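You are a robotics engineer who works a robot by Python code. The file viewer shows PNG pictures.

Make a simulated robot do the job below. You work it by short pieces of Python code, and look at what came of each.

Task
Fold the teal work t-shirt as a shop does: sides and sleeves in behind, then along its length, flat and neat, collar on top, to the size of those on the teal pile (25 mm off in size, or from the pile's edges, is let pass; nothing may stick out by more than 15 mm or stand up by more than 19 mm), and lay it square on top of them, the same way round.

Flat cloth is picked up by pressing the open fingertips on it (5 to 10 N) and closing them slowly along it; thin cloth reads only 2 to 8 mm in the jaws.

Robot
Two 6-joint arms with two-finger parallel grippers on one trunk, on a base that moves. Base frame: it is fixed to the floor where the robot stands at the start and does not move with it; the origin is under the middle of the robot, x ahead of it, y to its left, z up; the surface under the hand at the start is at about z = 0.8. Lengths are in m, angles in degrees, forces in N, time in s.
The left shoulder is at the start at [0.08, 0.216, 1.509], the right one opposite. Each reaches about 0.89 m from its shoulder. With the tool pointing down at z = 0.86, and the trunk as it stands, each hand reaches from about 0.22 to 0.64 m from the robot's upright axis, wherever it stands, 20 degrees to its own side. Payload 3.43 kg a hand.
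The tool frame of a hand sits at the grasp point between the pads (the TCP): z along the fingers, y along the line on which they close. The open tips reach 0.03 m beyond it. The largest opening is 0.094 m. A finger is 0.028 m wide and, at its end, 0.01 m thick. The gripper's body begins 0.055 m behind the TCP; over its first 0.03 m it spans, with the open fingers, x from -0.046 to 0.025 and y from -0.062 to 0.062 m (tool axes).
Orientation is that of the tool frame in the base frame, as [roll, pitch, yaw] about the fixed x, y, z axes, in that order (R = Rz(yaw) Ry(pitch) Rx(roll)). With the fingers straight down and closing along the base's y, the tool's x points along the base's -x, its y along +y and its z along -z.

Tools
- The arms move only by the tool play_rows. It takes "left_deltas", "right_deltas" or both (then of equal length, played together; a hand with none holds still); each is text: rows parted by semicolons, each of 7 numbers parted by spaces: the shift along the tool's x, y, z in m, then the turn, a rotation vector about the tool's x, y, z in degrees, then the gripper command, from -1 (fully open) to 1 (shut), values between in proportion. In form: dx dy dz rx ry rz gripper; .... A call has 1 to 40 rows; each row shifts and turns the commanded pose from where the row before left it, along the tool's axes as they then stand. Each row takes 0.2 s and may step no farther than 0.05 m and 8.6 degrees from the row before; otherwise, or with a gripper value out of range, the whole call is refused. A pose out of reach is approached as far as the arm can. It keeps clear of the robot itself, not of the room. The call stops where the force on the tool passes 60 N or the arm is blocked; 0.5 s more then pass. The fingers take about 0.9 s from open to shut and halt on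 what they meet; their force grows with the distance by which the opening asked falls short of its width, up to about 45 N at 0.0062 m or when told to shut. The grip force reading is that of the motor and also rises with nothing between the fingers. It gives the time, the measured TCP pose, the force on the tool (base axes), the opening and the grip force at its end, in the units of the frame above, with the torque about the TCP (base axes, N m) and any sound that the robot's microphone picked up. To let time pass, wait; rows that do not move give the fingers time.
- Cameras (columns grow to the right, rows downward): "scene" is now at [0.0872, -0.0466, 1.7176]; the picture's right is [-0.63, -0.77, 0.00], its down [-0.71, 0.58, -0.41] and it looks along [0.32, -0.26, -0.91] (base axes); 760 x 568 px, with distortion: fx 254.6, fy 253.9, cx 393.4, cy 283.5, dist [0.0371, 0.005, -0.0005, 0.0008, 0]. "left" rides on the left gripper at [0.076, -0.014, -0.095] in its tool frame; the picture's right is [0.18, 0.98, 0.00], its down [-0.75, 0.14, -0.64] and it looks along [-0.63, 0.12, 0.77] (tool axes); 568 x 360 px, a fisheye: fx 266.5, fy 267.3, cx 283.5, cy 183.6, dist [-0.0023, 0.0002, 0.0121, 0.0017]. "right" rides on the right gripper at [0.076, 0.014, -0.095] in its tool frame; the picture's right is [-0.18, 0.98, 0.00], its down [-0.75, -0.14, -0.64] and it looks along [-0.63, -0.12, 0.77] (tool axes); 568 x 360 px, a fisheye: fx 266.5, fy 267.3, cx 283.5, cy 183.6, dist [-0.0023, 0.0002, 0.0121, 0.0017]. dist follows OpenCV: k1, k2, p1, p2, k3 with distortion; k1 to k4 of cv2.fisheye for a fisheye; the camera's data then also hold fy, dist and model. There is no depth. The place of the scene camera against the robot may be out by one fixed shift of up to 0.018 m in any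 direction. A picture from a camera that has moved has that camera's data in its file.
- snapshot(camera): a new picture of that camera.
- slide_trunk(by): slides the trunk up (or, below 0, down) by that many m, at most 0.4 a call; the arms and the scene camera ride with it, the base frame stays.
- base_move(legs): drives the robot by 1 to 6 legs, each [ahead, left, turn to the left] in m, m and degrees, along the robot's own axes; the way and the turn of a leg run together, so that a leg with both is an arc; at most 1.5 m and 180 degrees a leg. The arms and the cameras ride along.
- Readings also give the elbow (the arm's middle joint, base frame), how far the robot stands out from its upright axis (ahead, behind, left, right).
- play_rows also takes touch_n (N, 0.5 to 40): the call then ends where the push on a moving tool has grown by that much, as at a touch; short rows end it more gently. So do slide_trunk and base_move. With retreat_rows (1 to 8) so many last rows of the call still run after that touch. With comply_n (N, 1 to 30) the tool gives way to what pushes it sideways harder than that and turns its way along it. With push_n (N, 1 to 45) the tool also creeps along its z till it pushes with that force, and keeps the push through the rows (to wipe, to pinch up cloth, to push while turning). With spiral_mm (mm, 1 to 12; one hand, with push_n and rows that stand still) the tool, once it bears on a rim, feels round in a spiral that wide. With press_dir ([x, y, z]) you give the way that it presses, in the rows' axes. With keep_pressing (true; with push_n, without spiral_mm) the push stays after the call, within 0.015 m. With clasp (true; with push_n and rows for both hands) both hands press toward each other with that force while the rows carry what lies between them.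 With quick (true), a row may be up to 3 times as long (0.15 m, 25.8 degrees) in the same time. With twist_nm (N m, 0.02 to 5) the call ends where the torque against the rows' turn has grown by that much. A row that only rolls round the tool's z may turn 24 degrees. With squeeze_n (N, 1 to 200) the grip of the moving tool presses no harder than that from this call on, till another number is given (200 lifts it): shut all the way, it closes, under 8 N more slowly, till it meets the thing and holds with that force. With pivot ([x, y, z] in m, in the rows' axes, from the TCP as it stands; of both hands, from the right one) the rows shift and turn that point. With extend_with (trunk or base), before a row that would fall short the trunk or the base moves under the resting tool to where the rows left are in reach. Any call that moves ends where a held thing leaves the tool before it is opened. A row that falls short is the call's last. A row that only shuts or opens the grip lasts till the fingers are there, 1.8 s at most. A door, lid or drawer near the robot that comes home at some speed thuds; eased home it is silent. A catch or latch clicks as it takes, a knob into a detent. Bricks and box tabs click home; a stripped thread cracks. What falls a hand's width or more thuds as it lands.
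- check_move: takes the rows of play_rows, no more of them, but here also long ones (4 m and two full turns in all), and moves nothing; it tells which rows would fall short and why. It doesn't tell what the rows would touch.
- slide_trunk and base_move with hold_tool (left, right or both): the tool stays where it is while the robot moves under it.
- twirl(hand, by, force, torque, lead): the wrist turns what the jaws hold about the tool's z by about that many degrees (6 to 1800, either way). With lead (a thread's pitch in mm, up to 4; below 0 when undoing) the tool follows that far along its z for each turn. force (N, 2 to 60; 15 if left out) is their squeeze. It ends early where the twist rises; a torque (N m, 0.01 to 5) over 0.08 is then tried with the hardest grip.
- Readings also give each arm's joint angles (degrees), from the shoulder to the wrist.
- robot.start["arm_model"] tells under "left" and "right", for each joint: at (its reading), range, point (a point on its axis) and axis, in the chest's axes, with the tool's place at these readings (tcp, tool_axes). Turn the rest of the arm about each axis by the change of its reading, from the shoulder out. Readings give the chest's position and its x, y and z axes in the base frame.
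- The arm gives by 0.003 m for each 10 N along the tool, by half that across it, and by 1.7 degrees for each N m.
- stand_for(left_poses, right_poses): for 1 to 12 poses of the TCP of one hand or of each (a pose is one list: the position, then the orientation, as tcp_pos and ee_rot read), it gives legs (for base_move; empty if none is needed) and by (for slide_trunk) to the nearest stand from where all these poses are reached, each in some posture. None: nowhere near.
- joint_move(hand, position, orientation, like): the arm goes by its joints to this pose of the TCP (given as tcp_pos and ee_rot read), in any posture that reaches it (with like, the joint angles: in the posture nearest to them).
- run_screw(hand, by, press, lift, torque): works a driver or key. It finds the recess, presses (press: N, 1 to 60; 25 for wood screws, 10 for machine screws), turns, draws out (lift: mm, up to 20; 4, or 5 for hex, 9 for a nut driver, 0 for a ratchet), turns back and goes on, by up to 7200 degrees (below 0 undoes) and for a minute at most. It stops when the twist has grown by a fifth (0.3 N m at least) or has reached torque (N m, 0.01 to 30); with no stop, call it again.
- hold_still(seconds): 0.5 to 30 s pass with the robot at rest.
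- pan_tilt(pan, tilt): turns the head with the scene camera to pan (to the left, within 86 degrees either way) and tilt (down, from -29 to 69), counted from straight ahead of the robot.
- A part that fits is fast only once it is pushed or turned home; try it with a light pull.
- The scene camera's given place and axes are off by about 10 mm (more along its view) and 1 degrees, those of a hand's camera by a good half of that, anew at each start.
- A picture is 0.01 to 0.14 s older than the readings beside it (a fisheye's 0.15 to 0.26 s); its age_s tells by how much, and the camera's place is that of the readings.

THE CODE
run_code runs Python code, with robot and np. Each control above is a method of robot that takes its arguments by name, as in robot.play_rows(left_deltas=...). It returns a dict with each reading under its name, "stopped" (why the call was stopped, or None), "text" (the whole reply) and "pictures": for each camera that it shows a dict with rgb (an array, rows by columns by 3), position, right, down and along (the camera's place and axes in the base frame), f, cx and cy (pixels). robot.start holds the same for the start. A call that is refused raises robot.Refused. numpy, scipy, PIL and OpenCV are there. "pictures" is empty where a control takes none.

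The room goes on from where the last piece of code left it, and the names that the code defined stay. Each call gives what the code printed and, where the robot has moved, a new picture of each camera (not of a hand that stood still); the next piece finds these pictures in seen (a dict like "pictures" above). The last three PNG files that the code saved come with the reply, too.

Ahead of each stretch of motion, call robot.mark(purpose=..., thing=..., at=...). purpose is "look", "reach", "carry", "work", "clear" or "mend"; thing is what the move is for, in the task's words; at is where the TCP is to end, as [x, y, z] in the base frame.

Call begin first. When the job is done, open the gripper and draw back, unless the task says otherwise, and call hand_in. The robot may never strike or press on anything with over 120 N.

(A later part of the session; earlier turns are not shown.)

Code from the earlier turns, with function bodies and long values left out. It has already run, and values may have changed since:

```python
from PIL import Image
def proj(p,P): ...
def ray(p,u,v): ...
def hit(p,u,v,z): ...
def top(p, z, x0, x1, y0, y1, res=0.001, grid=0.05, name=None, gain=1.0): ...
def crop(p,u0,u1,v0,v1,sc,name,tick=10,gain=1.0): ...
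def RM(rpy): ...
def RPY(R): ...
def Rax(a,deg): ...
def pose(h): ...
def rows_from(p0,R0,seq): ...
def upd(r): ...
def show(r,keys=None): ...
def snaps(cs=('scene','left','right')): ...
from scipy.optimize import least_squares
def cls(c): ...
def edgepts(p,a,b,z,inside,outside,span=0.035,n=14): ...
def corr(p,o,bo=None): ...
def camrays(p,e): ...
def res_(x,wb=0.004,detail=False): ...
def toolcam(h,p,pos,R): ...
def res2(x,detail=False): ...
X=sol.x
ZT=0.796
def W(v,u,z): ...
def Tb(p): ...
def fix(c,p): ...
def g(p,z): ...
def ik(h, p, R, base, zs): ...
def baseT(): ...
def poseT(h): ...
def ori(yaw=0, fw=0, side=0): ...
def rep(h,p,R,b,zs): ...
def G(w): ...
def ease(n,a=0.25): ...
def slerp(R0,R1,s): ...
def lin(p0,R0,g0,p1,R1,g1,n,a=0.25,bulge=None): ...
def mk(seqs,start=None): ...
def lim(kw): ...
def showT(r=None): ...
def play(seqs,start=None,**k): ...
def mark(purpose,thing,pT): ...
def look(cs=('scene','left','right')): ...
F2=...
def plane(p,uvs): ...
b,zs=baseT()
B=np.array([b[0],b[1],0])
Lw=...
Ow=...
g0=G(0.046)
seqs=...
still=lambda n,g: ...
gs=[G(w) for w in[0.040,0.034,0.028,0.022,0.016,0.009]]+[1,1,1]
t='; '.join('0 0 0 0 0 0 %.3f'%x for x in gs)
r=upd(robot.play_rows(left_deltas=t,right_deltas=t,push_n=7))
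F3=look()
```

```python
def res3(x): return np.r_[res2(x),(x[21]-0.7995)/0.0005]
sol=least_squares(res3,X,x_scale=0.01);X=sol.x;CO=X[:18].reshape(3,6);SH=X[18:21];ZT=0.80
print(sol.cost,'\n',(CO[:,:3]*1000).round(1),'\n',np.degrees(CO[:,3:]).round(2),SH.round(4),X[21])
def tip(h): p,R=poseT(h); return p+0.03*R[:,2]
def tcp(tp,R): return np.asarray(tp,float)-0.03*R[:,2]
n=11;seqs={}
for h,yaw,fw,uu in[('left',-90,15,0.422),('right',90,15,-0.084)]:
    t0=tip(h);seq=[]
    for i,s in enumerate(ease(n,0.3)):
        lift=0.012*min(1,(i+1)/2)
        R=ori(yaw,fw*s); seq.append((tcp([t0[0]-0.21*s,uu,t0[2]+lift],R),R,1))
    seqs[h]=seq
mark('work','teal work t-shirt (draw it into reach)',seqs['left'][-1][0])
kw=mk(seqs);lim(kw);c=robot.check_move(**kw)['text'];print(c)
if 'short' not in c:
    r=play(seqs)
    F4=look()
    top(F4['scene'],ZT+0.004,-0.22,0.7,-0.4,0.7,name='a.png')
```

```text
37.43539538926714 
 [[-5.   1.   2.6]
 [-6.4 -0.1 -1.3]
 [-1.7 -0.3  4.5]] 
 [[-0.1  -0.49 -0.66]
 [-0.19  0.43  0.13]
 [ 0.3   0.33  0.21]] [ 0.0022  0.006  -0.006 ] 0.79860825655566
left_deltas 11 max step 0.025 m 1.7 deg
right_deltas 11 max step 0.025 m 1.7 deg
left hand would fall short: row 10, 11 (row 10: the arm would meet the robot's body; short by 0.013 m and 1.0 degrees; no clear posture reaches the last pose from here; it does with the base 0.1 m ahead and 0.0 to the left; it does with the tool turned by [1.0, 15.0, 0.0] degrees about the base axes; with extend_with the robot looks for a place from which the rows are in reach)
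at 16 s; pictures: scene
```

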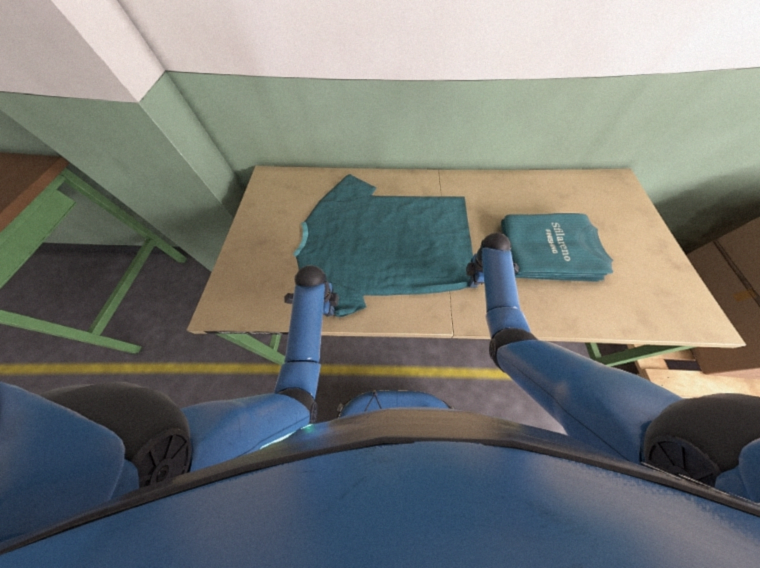

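```python
n=11;seqs={}
for h,yaw,fw,uu in[('left',-90,0,0.422),('right',90,0,-0.084)]:
    t0=tip(h);seq=[]
    for i,s in enumerate(ease(n,0.3)):
        lift=0.012*min(1,(i+1)/2)
        R=ori(yaw,fw*s); seq.append((tcp([t0[0]-0.21*s,uu,t0[2]+lift],R),R,1))
    seqs[h]=seq
mark('work','teal work t-shirt (draw it into reach)',seqs['left'][-1][0])
kw=mk(seqs);lim(kw);c=robot.check_move(**kw)['text'];print(c)
if 'short' not in c:
    r=play(seqs)
    F4=look()
    top(F4['scene'],ZT+0.004,-0.22,0.7,-0.4,0.7,name='a.png')
```

```text
left_deltas 11 max step 0.024 m 0.4 deg
right_deltas 11 max step 0.024 m 0.4 deg
every row is in reach
stopped: None  t= 18.6
left T [-0.1362  0.4223  0.8432] z-axis [-0.009 -0.005 -1.   ] F [-0.2 -1.1 -0.7] w 0.0035 gf 44.8 q [10.4, -32.5, 0.0, 120.2, 0.2, -88.3, -100.8]
right T [-0.0175 -0.0839  0.8421] z-axis [-0.007  0.002 -1.   ] F [-1.1  2.7 -0.3] w 0.0039 gf 44.9 q [10.7, -13.8, 0.0, 107.7, 0.0, -94.3, -100.3]
base [-0.362  0.178  0.436] 1.4233
at 19 s; pictures: scene, right, left, a.png
```

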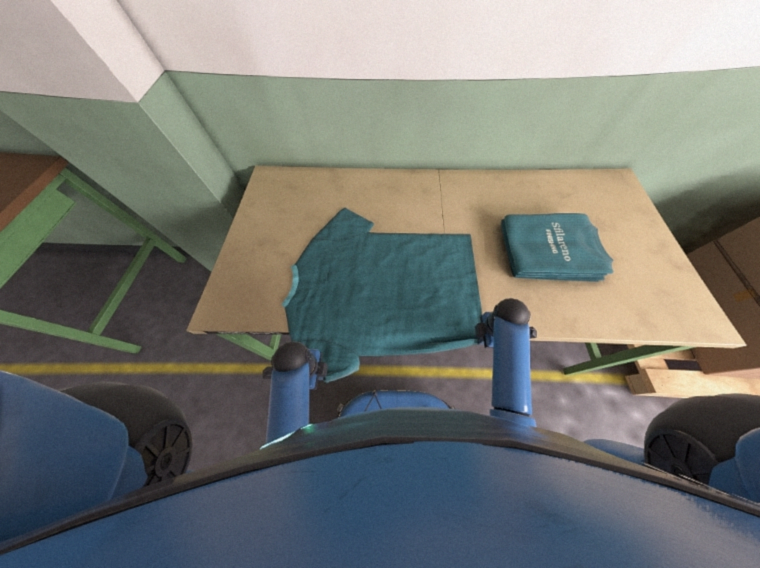

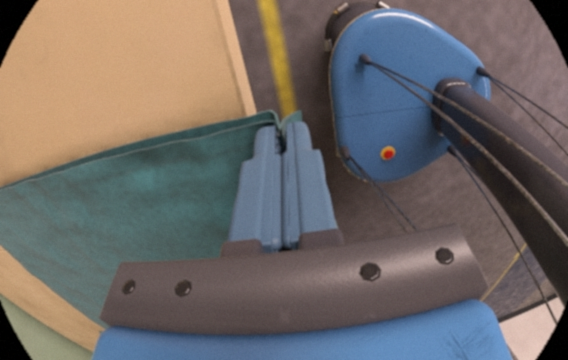

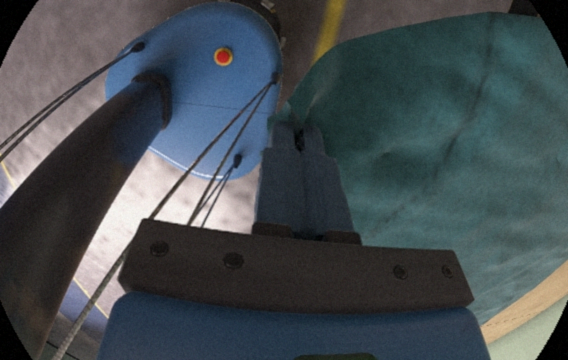

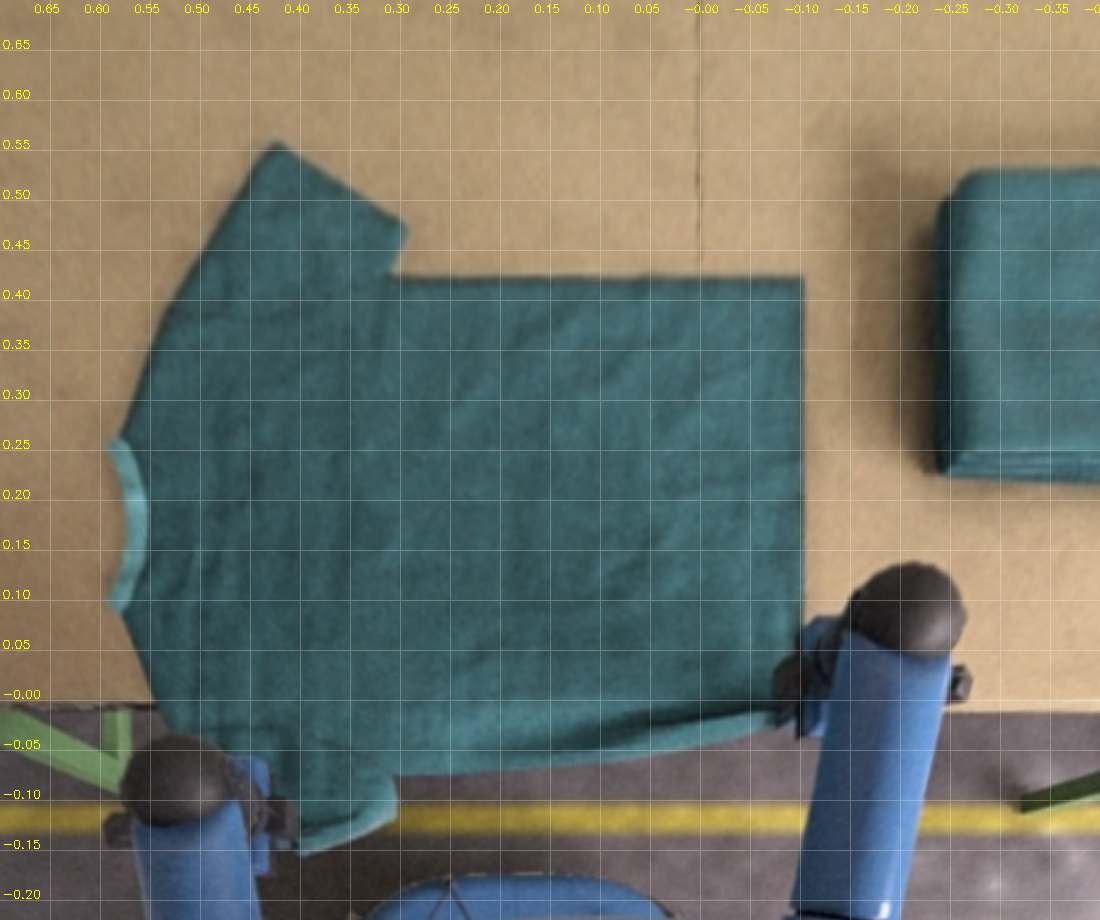

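```python
m=0.0345;n=18;seqs={}
b,zs=baseT()
for h,yaw,uu,hf in[('left',-90,0.422,0.82),('right',90,-0.084,0.85)]:
    t0=tip(h);d=m-t0[0];seq=[]
    for s in ease(n,0.25):
        a=np.pi*s
        fw=np.interp(s,[0,0.15,0.45,0.6,1],[0,0,12,10,-12])
        R=ori(yaw,fw); tp=[m-d*np.cos(a),uu,t0[2]+(0.815-t0[2])*s+hf*d*np.sin(a)**1.3]
        seq.append((tcp(tp,R),R,1))
    seqs[h]=seq
    for p,R,_ in seq[2::3]: print(h,p.round(3),rep(h,p,R,b,zs))
mark('work','teal work t-shirt (fold near side and sleeve in)',seqs['left'][-1][0])
kw=mk(seqs);lim(kw);c=robot.check_move(**kw)['text'];print(c)
if 'short' not in c:
    r=play(seqs)
    F5=look()
    top(F5['scene'],ZT+0.006,-0.1,0.62,-0.3,0.7,res=0.0007,name='a.png')
```

```text
left [-0.128  0.422  0.873] [  10.  -32.  125.    0.  -93. -100.] d=0.380 elb=[-0.44  0.37  1.1 ] 
left [-0.07   0.422  0.949] [   8.  -24.  135.    1. -104.  -98.] d=0.333 elb=[-0.4   0.38  1.08] 
left [0.029 0.422 0.984] [   5.   -9.  129.    1. -108.  -95.] d=0.363 elb=[-0.3   0.39  1.06] 
left [0.134 0.422 0.95 ] [   3.    9.  102.    0. -107.  -94.] d=0.485 elb=[-0.19  0.4   1.07] 
left [0.201 0.422 0.874] [  3.  26.  64.  -0. -97. -93.] d=0.616 elb=[-0.09  0.4   1.11] 
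left [0.212 0.422 0.844] [  2.  35.  44.  -1. -90. -93.] d=0.659 elb=[-0.05  0.41  1.15] 
right [-0.015 -0.084  0.852] [ 11. -14. 109.  -0. -96. 100.] d=0.455 elb=[-0.33 -0.03  1.06] 
right [ 0.    -0.084  0.876] [ 11. -14. 114.  -1. -94. 100.] d=0.433 elb=[-0.33 -0.03  1.06] 
right [ 0.029 -0.084  0.887] [ 10. -13. 114.  -2. -90. 100.] d=0.432 elb=[-0.33 -0.03  1.06] 
right [ 0.063 -0.084  0.877] [  9.  -4. 104.  -1. -96.  98.] d=0.476 elb=[-0.27 -0.04  1.06] 
right [ 0.088 -0.084  0.854] [   7.    6.   89.    1. -102.   97.] d=0.539 elb=[-0.21 -0.05  1.07] 
right [ 0.093 -0.084  0.844] [   7.   10.   81.    1. -103.   97.] d=0.565 elb=[-0.18 -0.05  1.07] 
left_deltas 18 max step 0.038 m 3.7 deg
right_deltas 18 max step 0.013 m 3.7 deg
every row is in reach
stopped: None  t= 23.3
left T [0.2111 0.4219 0.8449] z-axis [-0.203  0.001 -0.979] F [-1.8 -2.   0. ] w 0.0032 gf 45.0 q [2.4, 34.0, 0.0, 44.8, -0.6, -90.5, -92.6]
right T [ 0.0928 -0.0839  0.8451] z-axis [-0.206  0.001 -0.979] F [-0.1  2.5  1.1] w 0.0039 gf 45.0 q [7.0, 10.1, 0.0, 81.6, -1.3, -103.6, -96.5]
base [-0.363  0.178  0.436] 1.4234
at 23 s; pictures: scene, right, left, a.png
```

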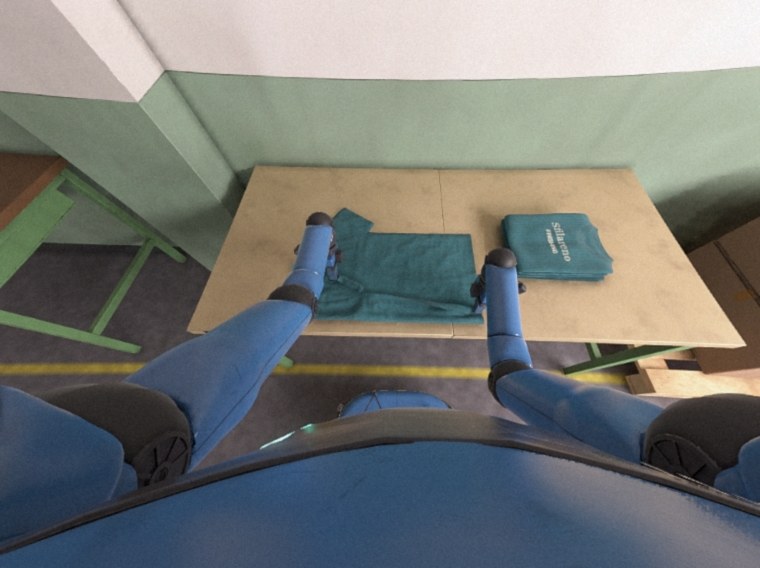

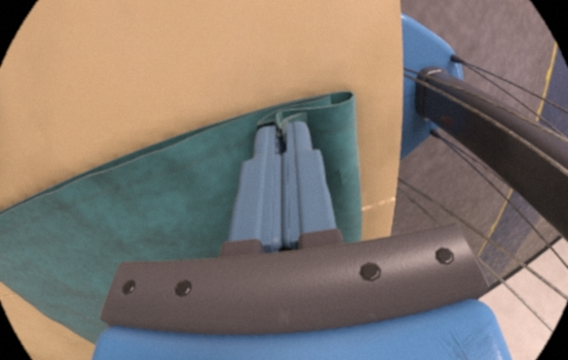

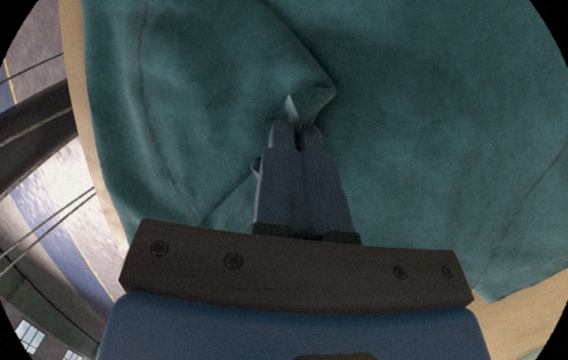

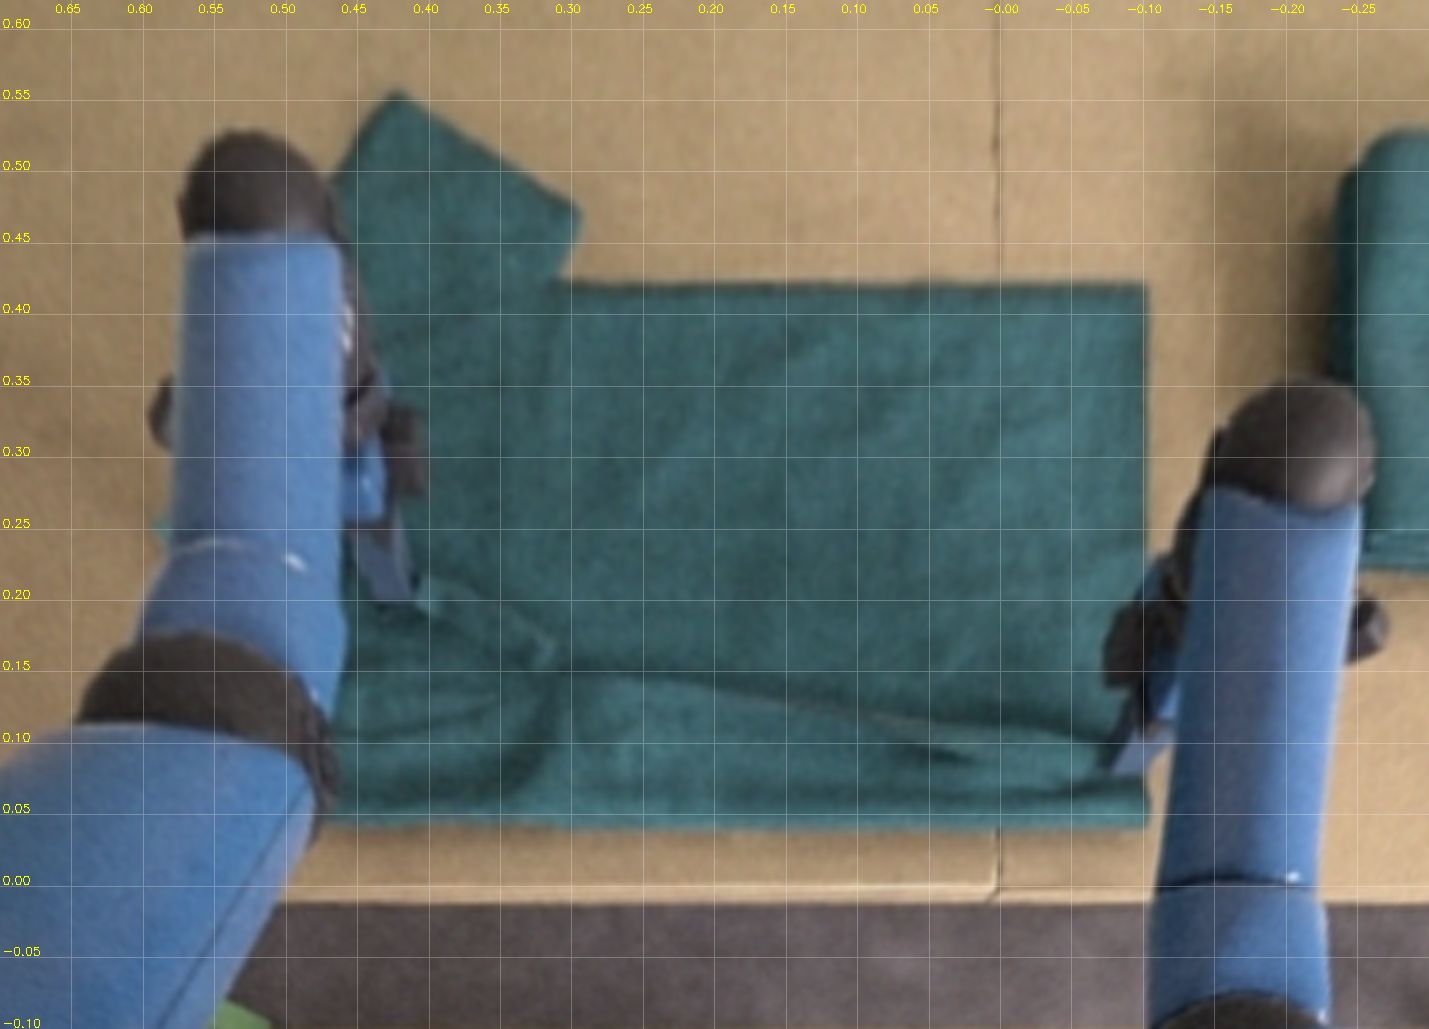

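```python
seqs={}
for h,yaw,uu in[('left',-90,0.422),('right',90,-0.084)]:
    t0=tip(h);seq=[]
    for s,w in zip([0.15,0.4,0.7,0.9,1],[0.016,0.026,0.036,0.046,0.046]):
        R=ori(yaw,-12*(1-s)); seq.append((tcp([t0[0]+0.020*s,uu,0.816],R),R,G(w)))
    seqs[h]=seq
mark('clear','teal work t-shirt (let go of near side)',seqs['left'][-1][0])
r=play(seqs)
F6=look()
top(F6['scene'],ZT+0.006,-0.1,0.62,-0.3,0.7,res=0.0007,name='a.png')
Image.fromarray(np.hstack([crop(F6['left'],180,400,50,240,4,None,tick=20,gain=1.7),crop(F6['right'],170,390,50,240,4,None,tick=20,gain=1.3)])).save('b.png')
```

```text
stopped: None  t= 24.7
left T [0.2251 0.4224 0.8458] z-axis [-0.003 -0.002 -1.   ] F [-2.2 -1.   0. ] w 0.0462 gf 0.2 q [2.7, 27.1, 0.0, 57.5, 0.1, -84.8, -93.4]
right T [ 0.107  -0.084   0.8453] z-axis [-0.003  0.002 -1.   ] F [-1.1  0.6  0.7] w 0.0462 gf 0.1 q [7.4, 5.6, 0.0, 88.2, 0.1, -94.0, -97.2]
base [-0.362  0.178  0.436] 1.4233
at 25 s; pictures: scene, right, left, a.png, b.png
```

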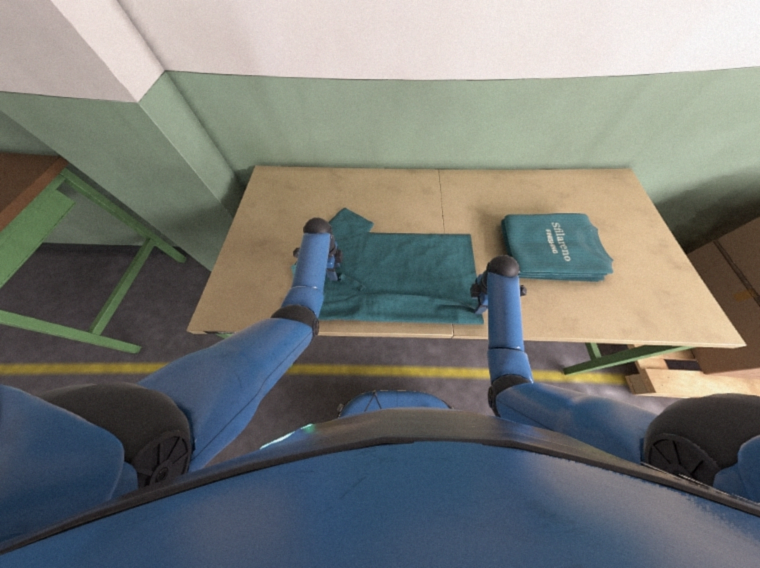

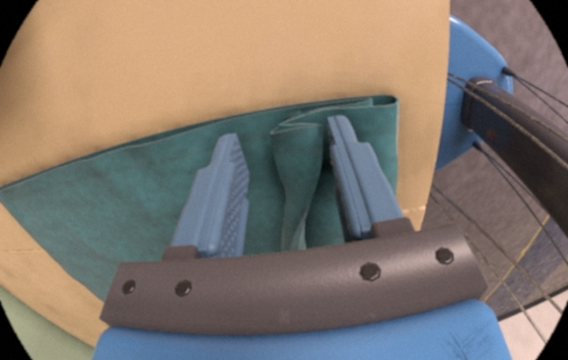

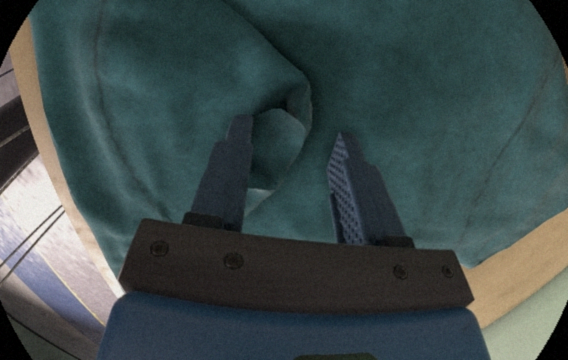

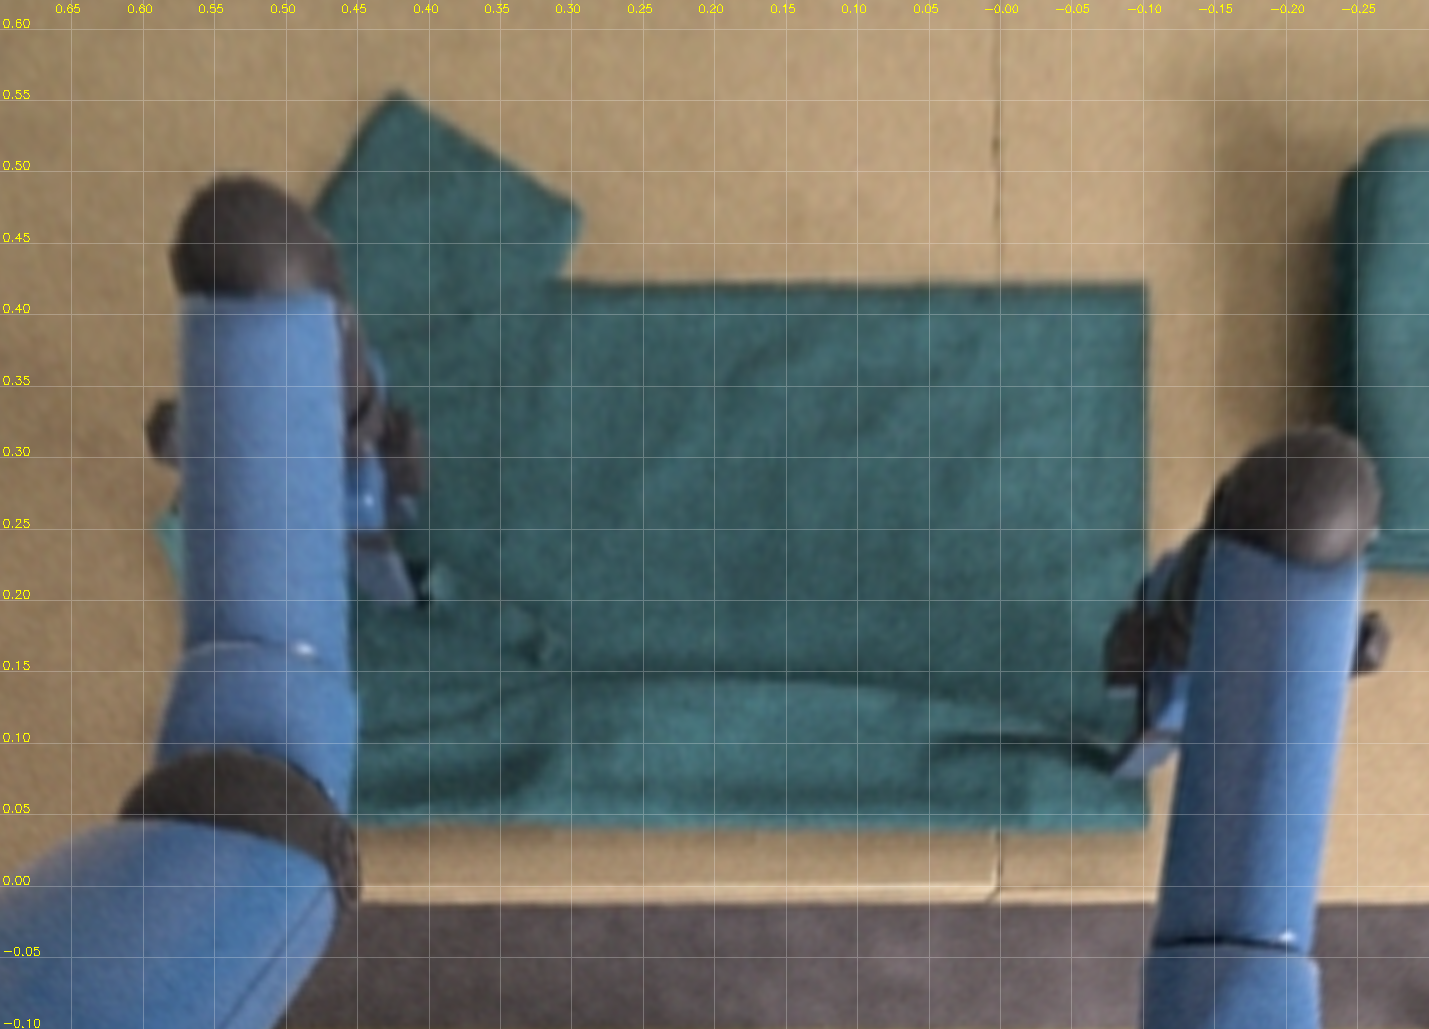

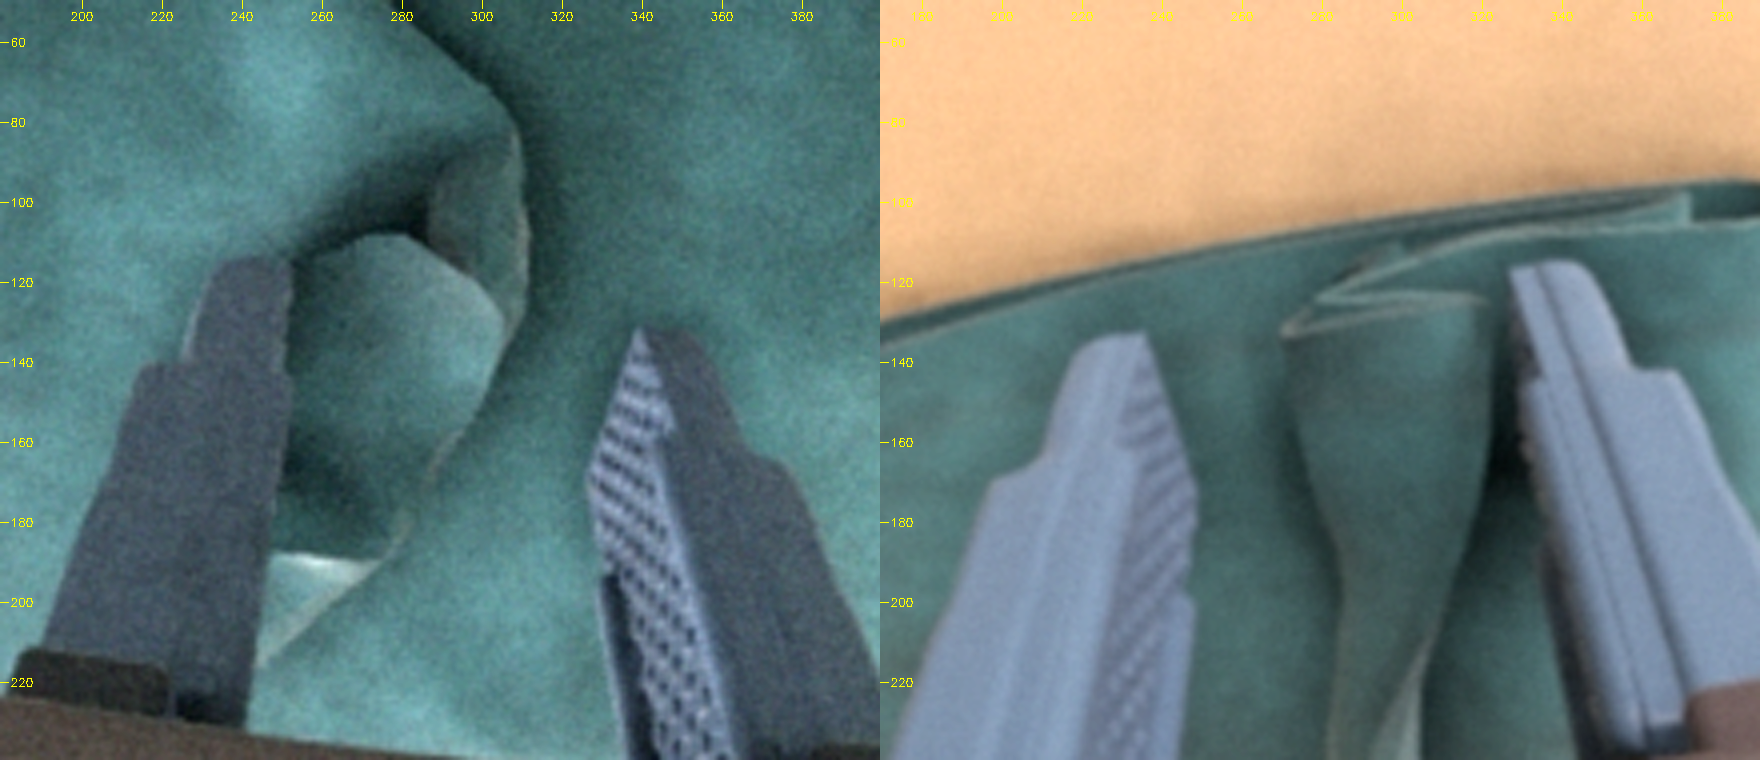

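```python
def hitu(p,uu,vv,u0):
    d=ray(p,uu,vv); return p['position']+d*(u0-p['position'][1])/d[1]
for nm,uv in [('body low',(240,115.5)),('body up',(240,118)),('flap',(340,106)),('flap2',(310,110.5)),('crease lo',(279,124)),('crease up',(270,132)),('free',(321,125)),('fold out',(398,96)),('fold top',(398,103)),('fold in',(372,98))]:
    print(nm,hitu(F6['right'],*uv,-0.101).round(4),hitu(F6['right'],*uv,-0.098).round(4))
crop(F6['right'],250,420,70,260,6,'a.png',tick=20,gain=1.5)
crop(F6['left'],20,400,0,260,4,'b.png',tick=20,gain=1.9)
```

```text
body low [ 0.1284 -0.101   0.8026] [ 0.1301 -0.098   0.7956]
body up [ 0.1279 -0.101   0.806 ] [ 0.1296 -0.098   0.7992]
flap [ 0.0749 -0.101   0.8117] [ 0.0738 -0.098   0.8051]
flap2 [ 0.0905 -0.101   0.812 ] [ 0.0902 -0.098   0.8055]
crease lo [ 0.1064 -0.101   0.8217] [ 0.107  -0.098   0.8156]
crease up [ 0.1106 -0.101   0.8282] [ 0.1114 -0.098   0.8226]
free [ 0.0871 -0.101   0.8293] [ 0.0867 -0.098   0.8236]
fold out [ 0.0412 -0.101   0.807 ] [ 0.0384 -0.098   0.8002]
fold top [ 0.0448 -0.101   0.8159] [ 0.0421 -0.098   0.8096]
fold in [ 0.0561 -0.101   0.8063] [ 0.0541 -0.098   0.7995]
at 25 s; pictures: a.png, b.png
```

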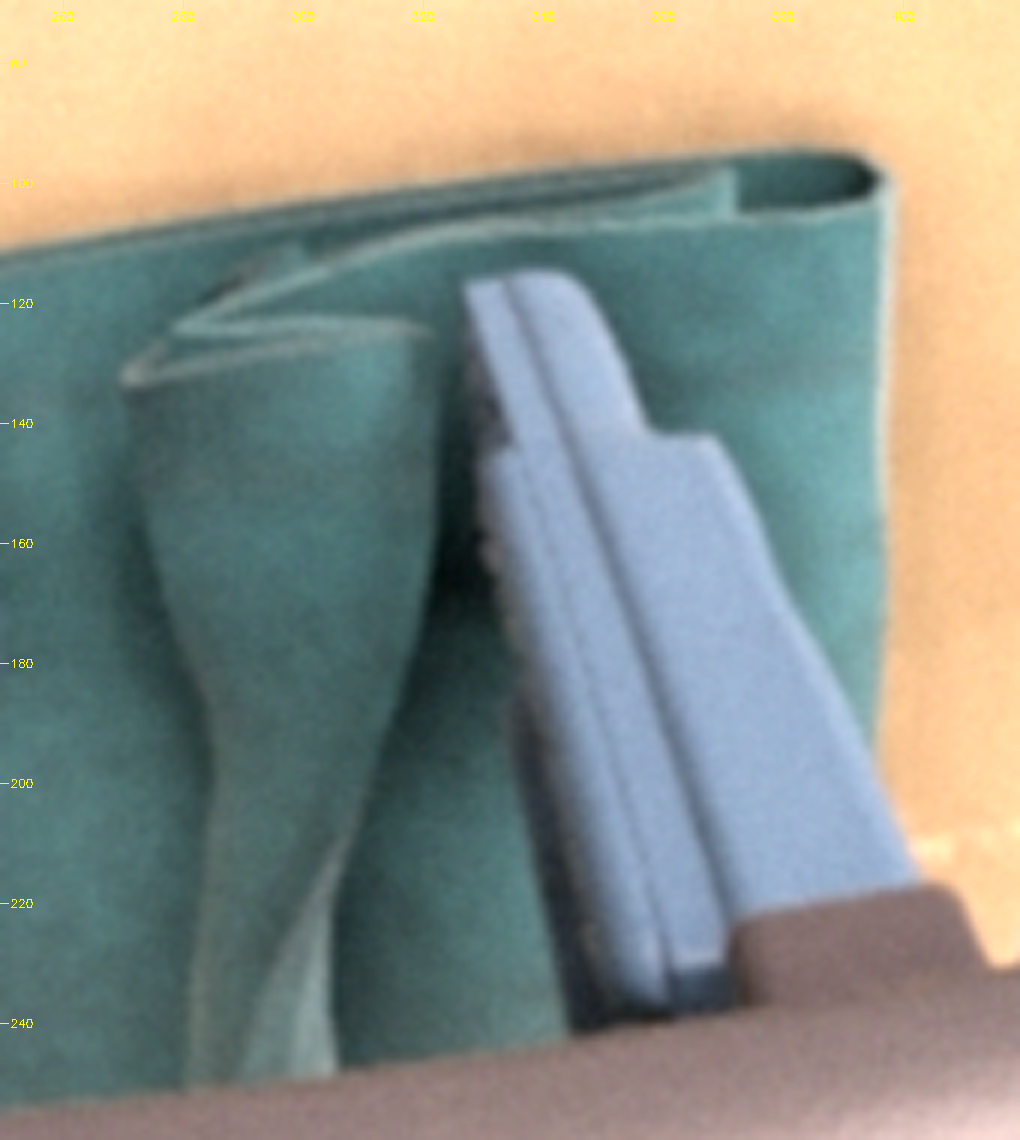

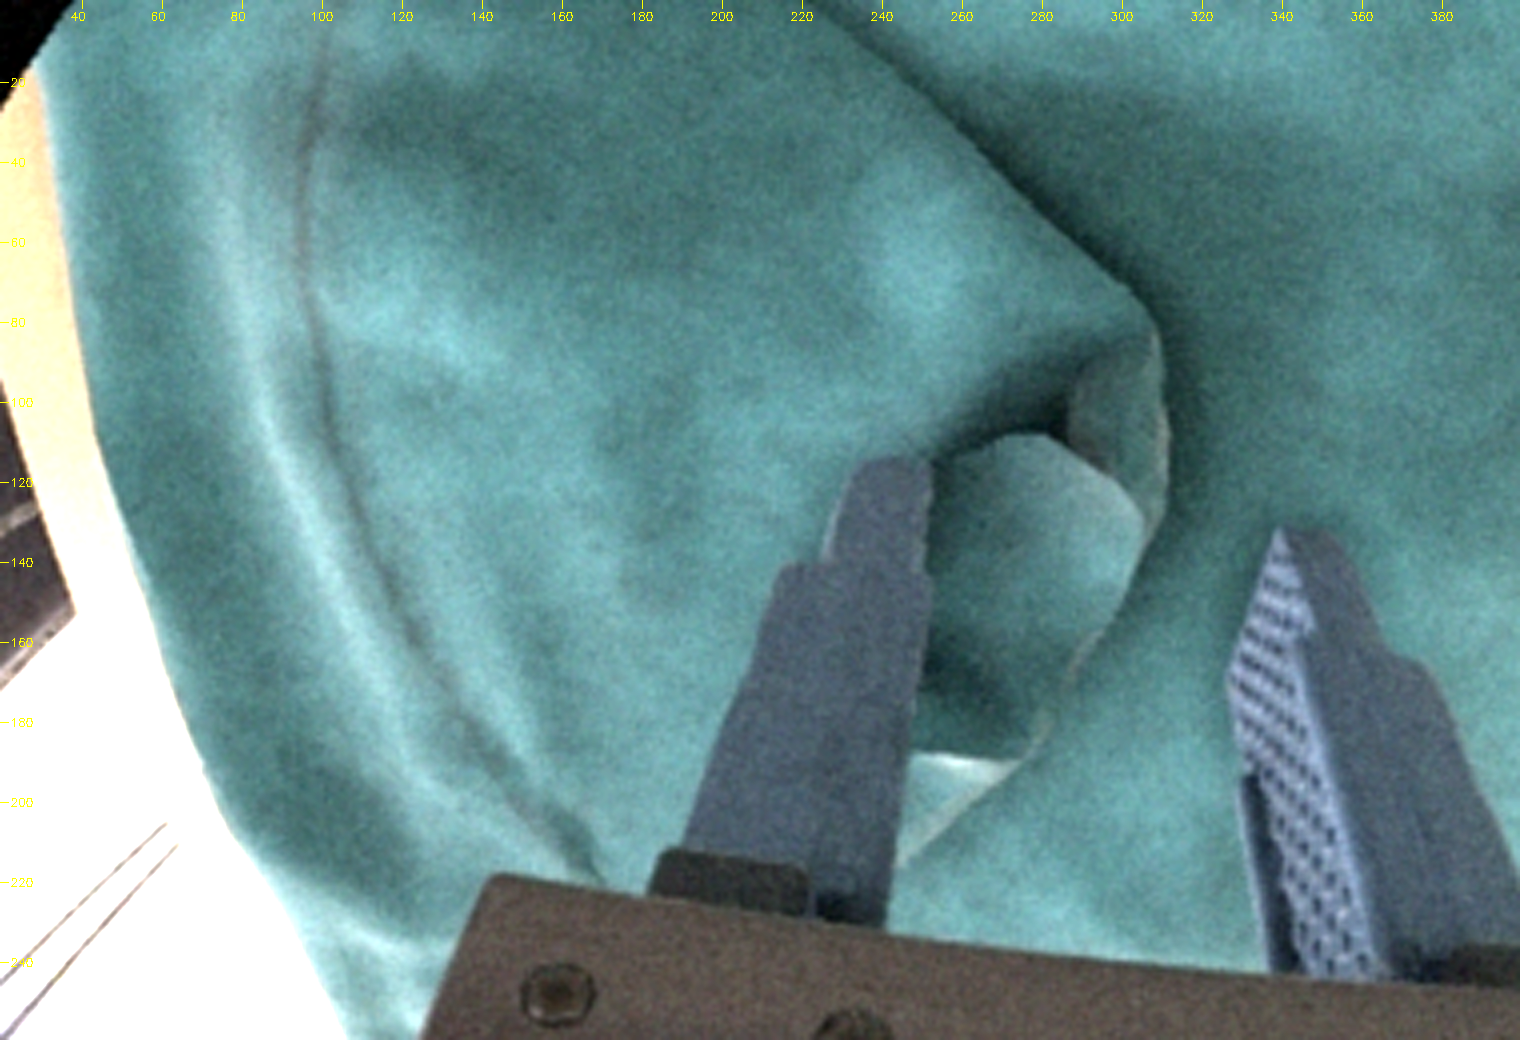

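```python
seqs={}
for h,yaw,uu,dv in[('left',-90,0.420,0.075),('right',90,-0.084,0.068)]:
    t0=tip(h);B0=t0[0]-0.023;seq=[]
    for s,zz in zip(ease(8,0.3),[0.8145,0.8135,0.8125,0.812,0.812,0.812,0.814,0.822]):
        R=ori(yaw,16*s); far=Rax([0,1,0],-16*s)@np.array([1.,0,0])
        tp=np.array([B0+dv*s,uu,zz])+0.023*far
        seq.append((tcp(tp,R),R,G(0.046)))
    seqs[h]=seq
mark('work','teal work t-shirt (smooth the near flap)',seqs['left'][-1][0])
kw=mk(seqs);lim(kw);c=robot.check_move(**kw)['text'];print(c)
if 'short' not in c:
    r=play(seqs)
    F7=look()
    top(F7['scene'],ZT+0.006,-0.1,0.62,-0.3,0.7,res=0.0007,name='a.png')
    Image.fromarray(np.hstack([crop(F7['left'],60,360,0,240,3,None,tick=20,gain=1.7),crop(F7['right'],200,500,0,240,3,None,tick=20,gain=1.3)])).save('b.png')
```

```text
left_deltas 8 max step 0.010 m 2.5 deg
right_deltas 8 max step 0.009 m 2.5 deg
every row is in reach
stopped: None  t= 26.8
left T [0.2906 0.42   0.8572] z-axis [ 0.274  0.001 -0.962] F [-2.7 -0.5 -0.7] w 0.0462 gf 0.0 q [2.3, 28.8, 0.0, 55.3, 0.8, -68.3, -93.1]
right T [ 0.1656 -0.0841  0.8578] z-axis [ 0.279 -0.003 -0.96 ] F [-0.2  0.8 -0.1] w 0.0462 gf 0.0 q [7.3, 5.7, 0.0, 88.9, 1.8, -78.5, -96.7]
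base [-0.363  0.178  0.436] 1.4233
at 27 s; pictures: scene, right, left, a.png, b.png
```

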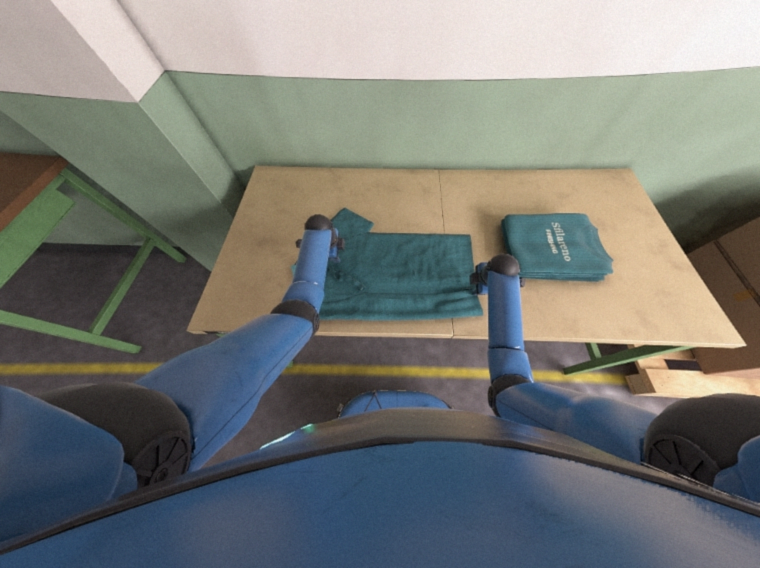

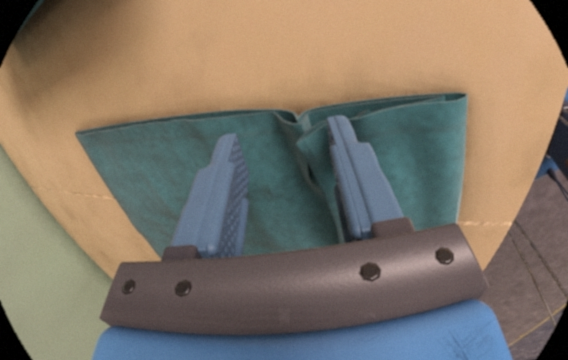

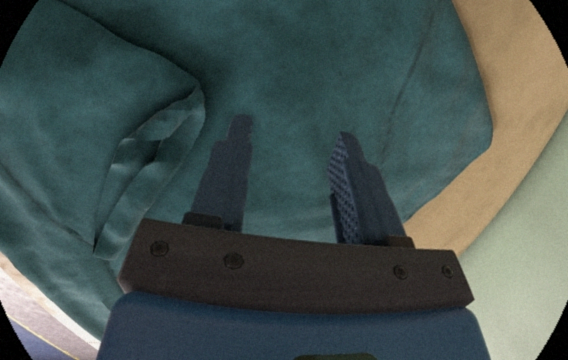

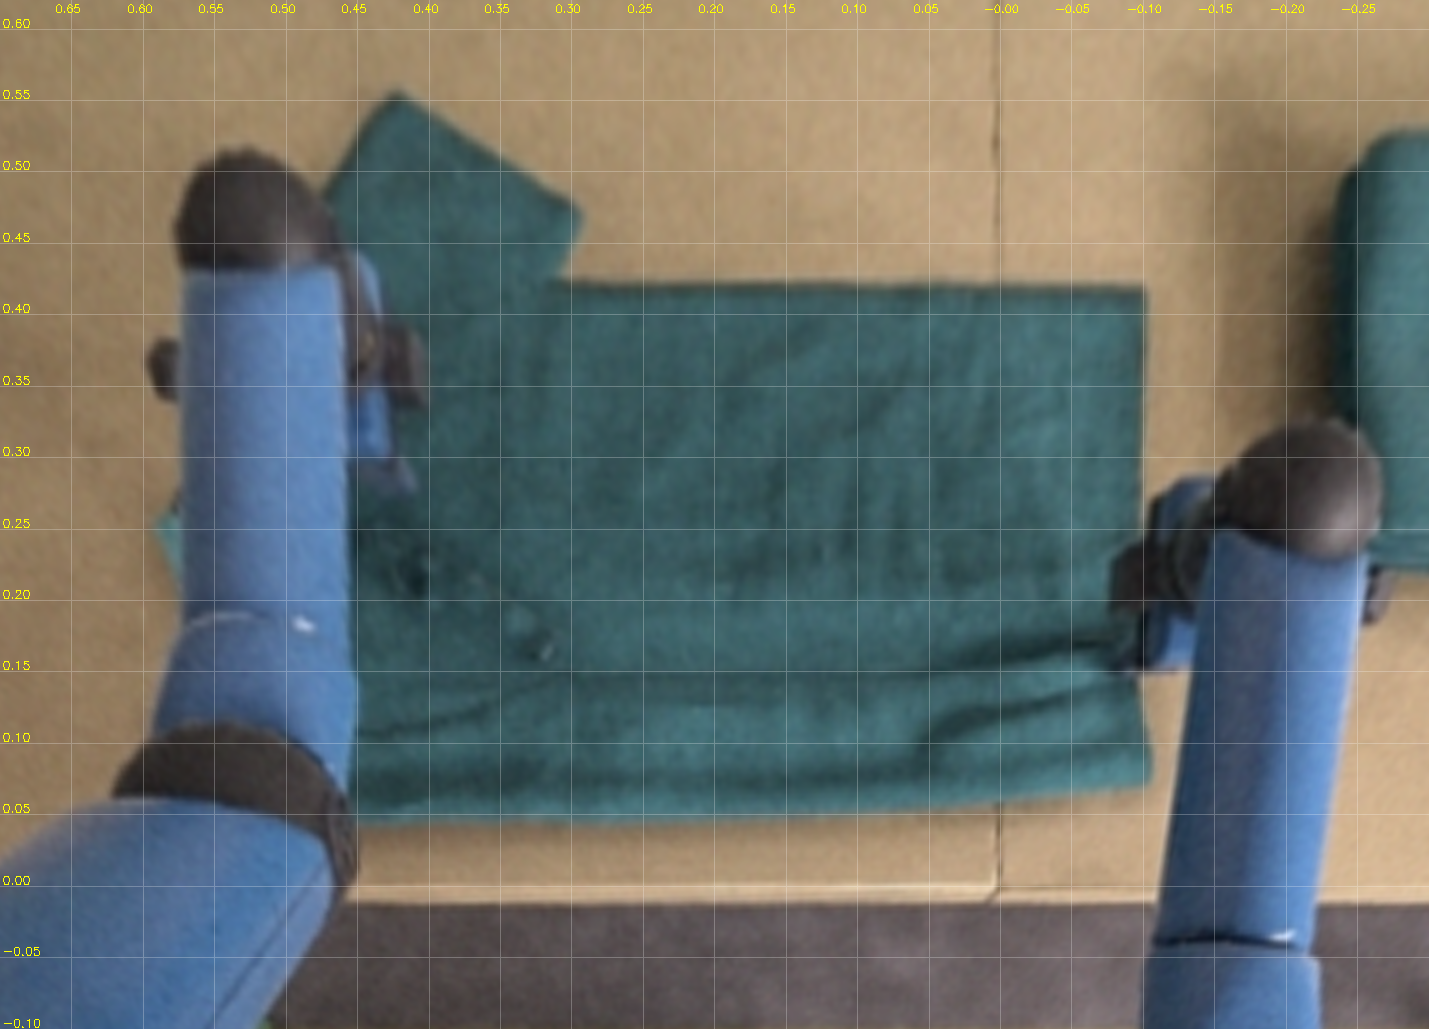

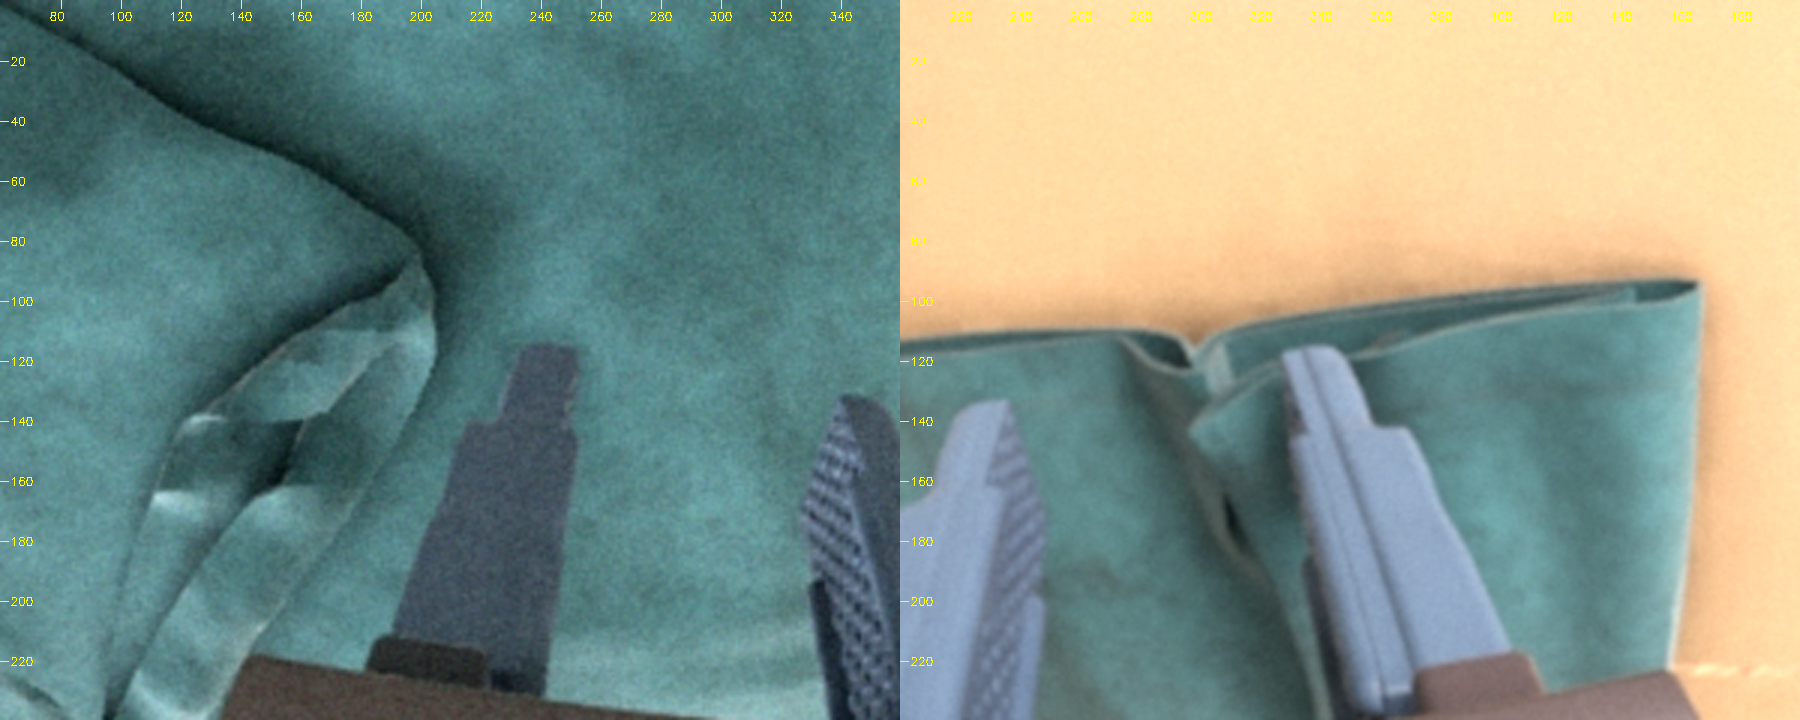

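```python
top(F7['left'],0.815,0.03,0.36,0.28,0.62,res=0.00035,grid=0.02,name='a.png',gain=1.8)
top(F7['right'],0.808,0.0,0.45,-0.16,0.1,res=0.00045,grid=0.02,name='b.png',gain=1.3)
crop(F7['scene'],290,500,195,335,7,'c.png',gain=1.6)
```

```text
at 27 s; pictures: a.png, b.png, c.png
```

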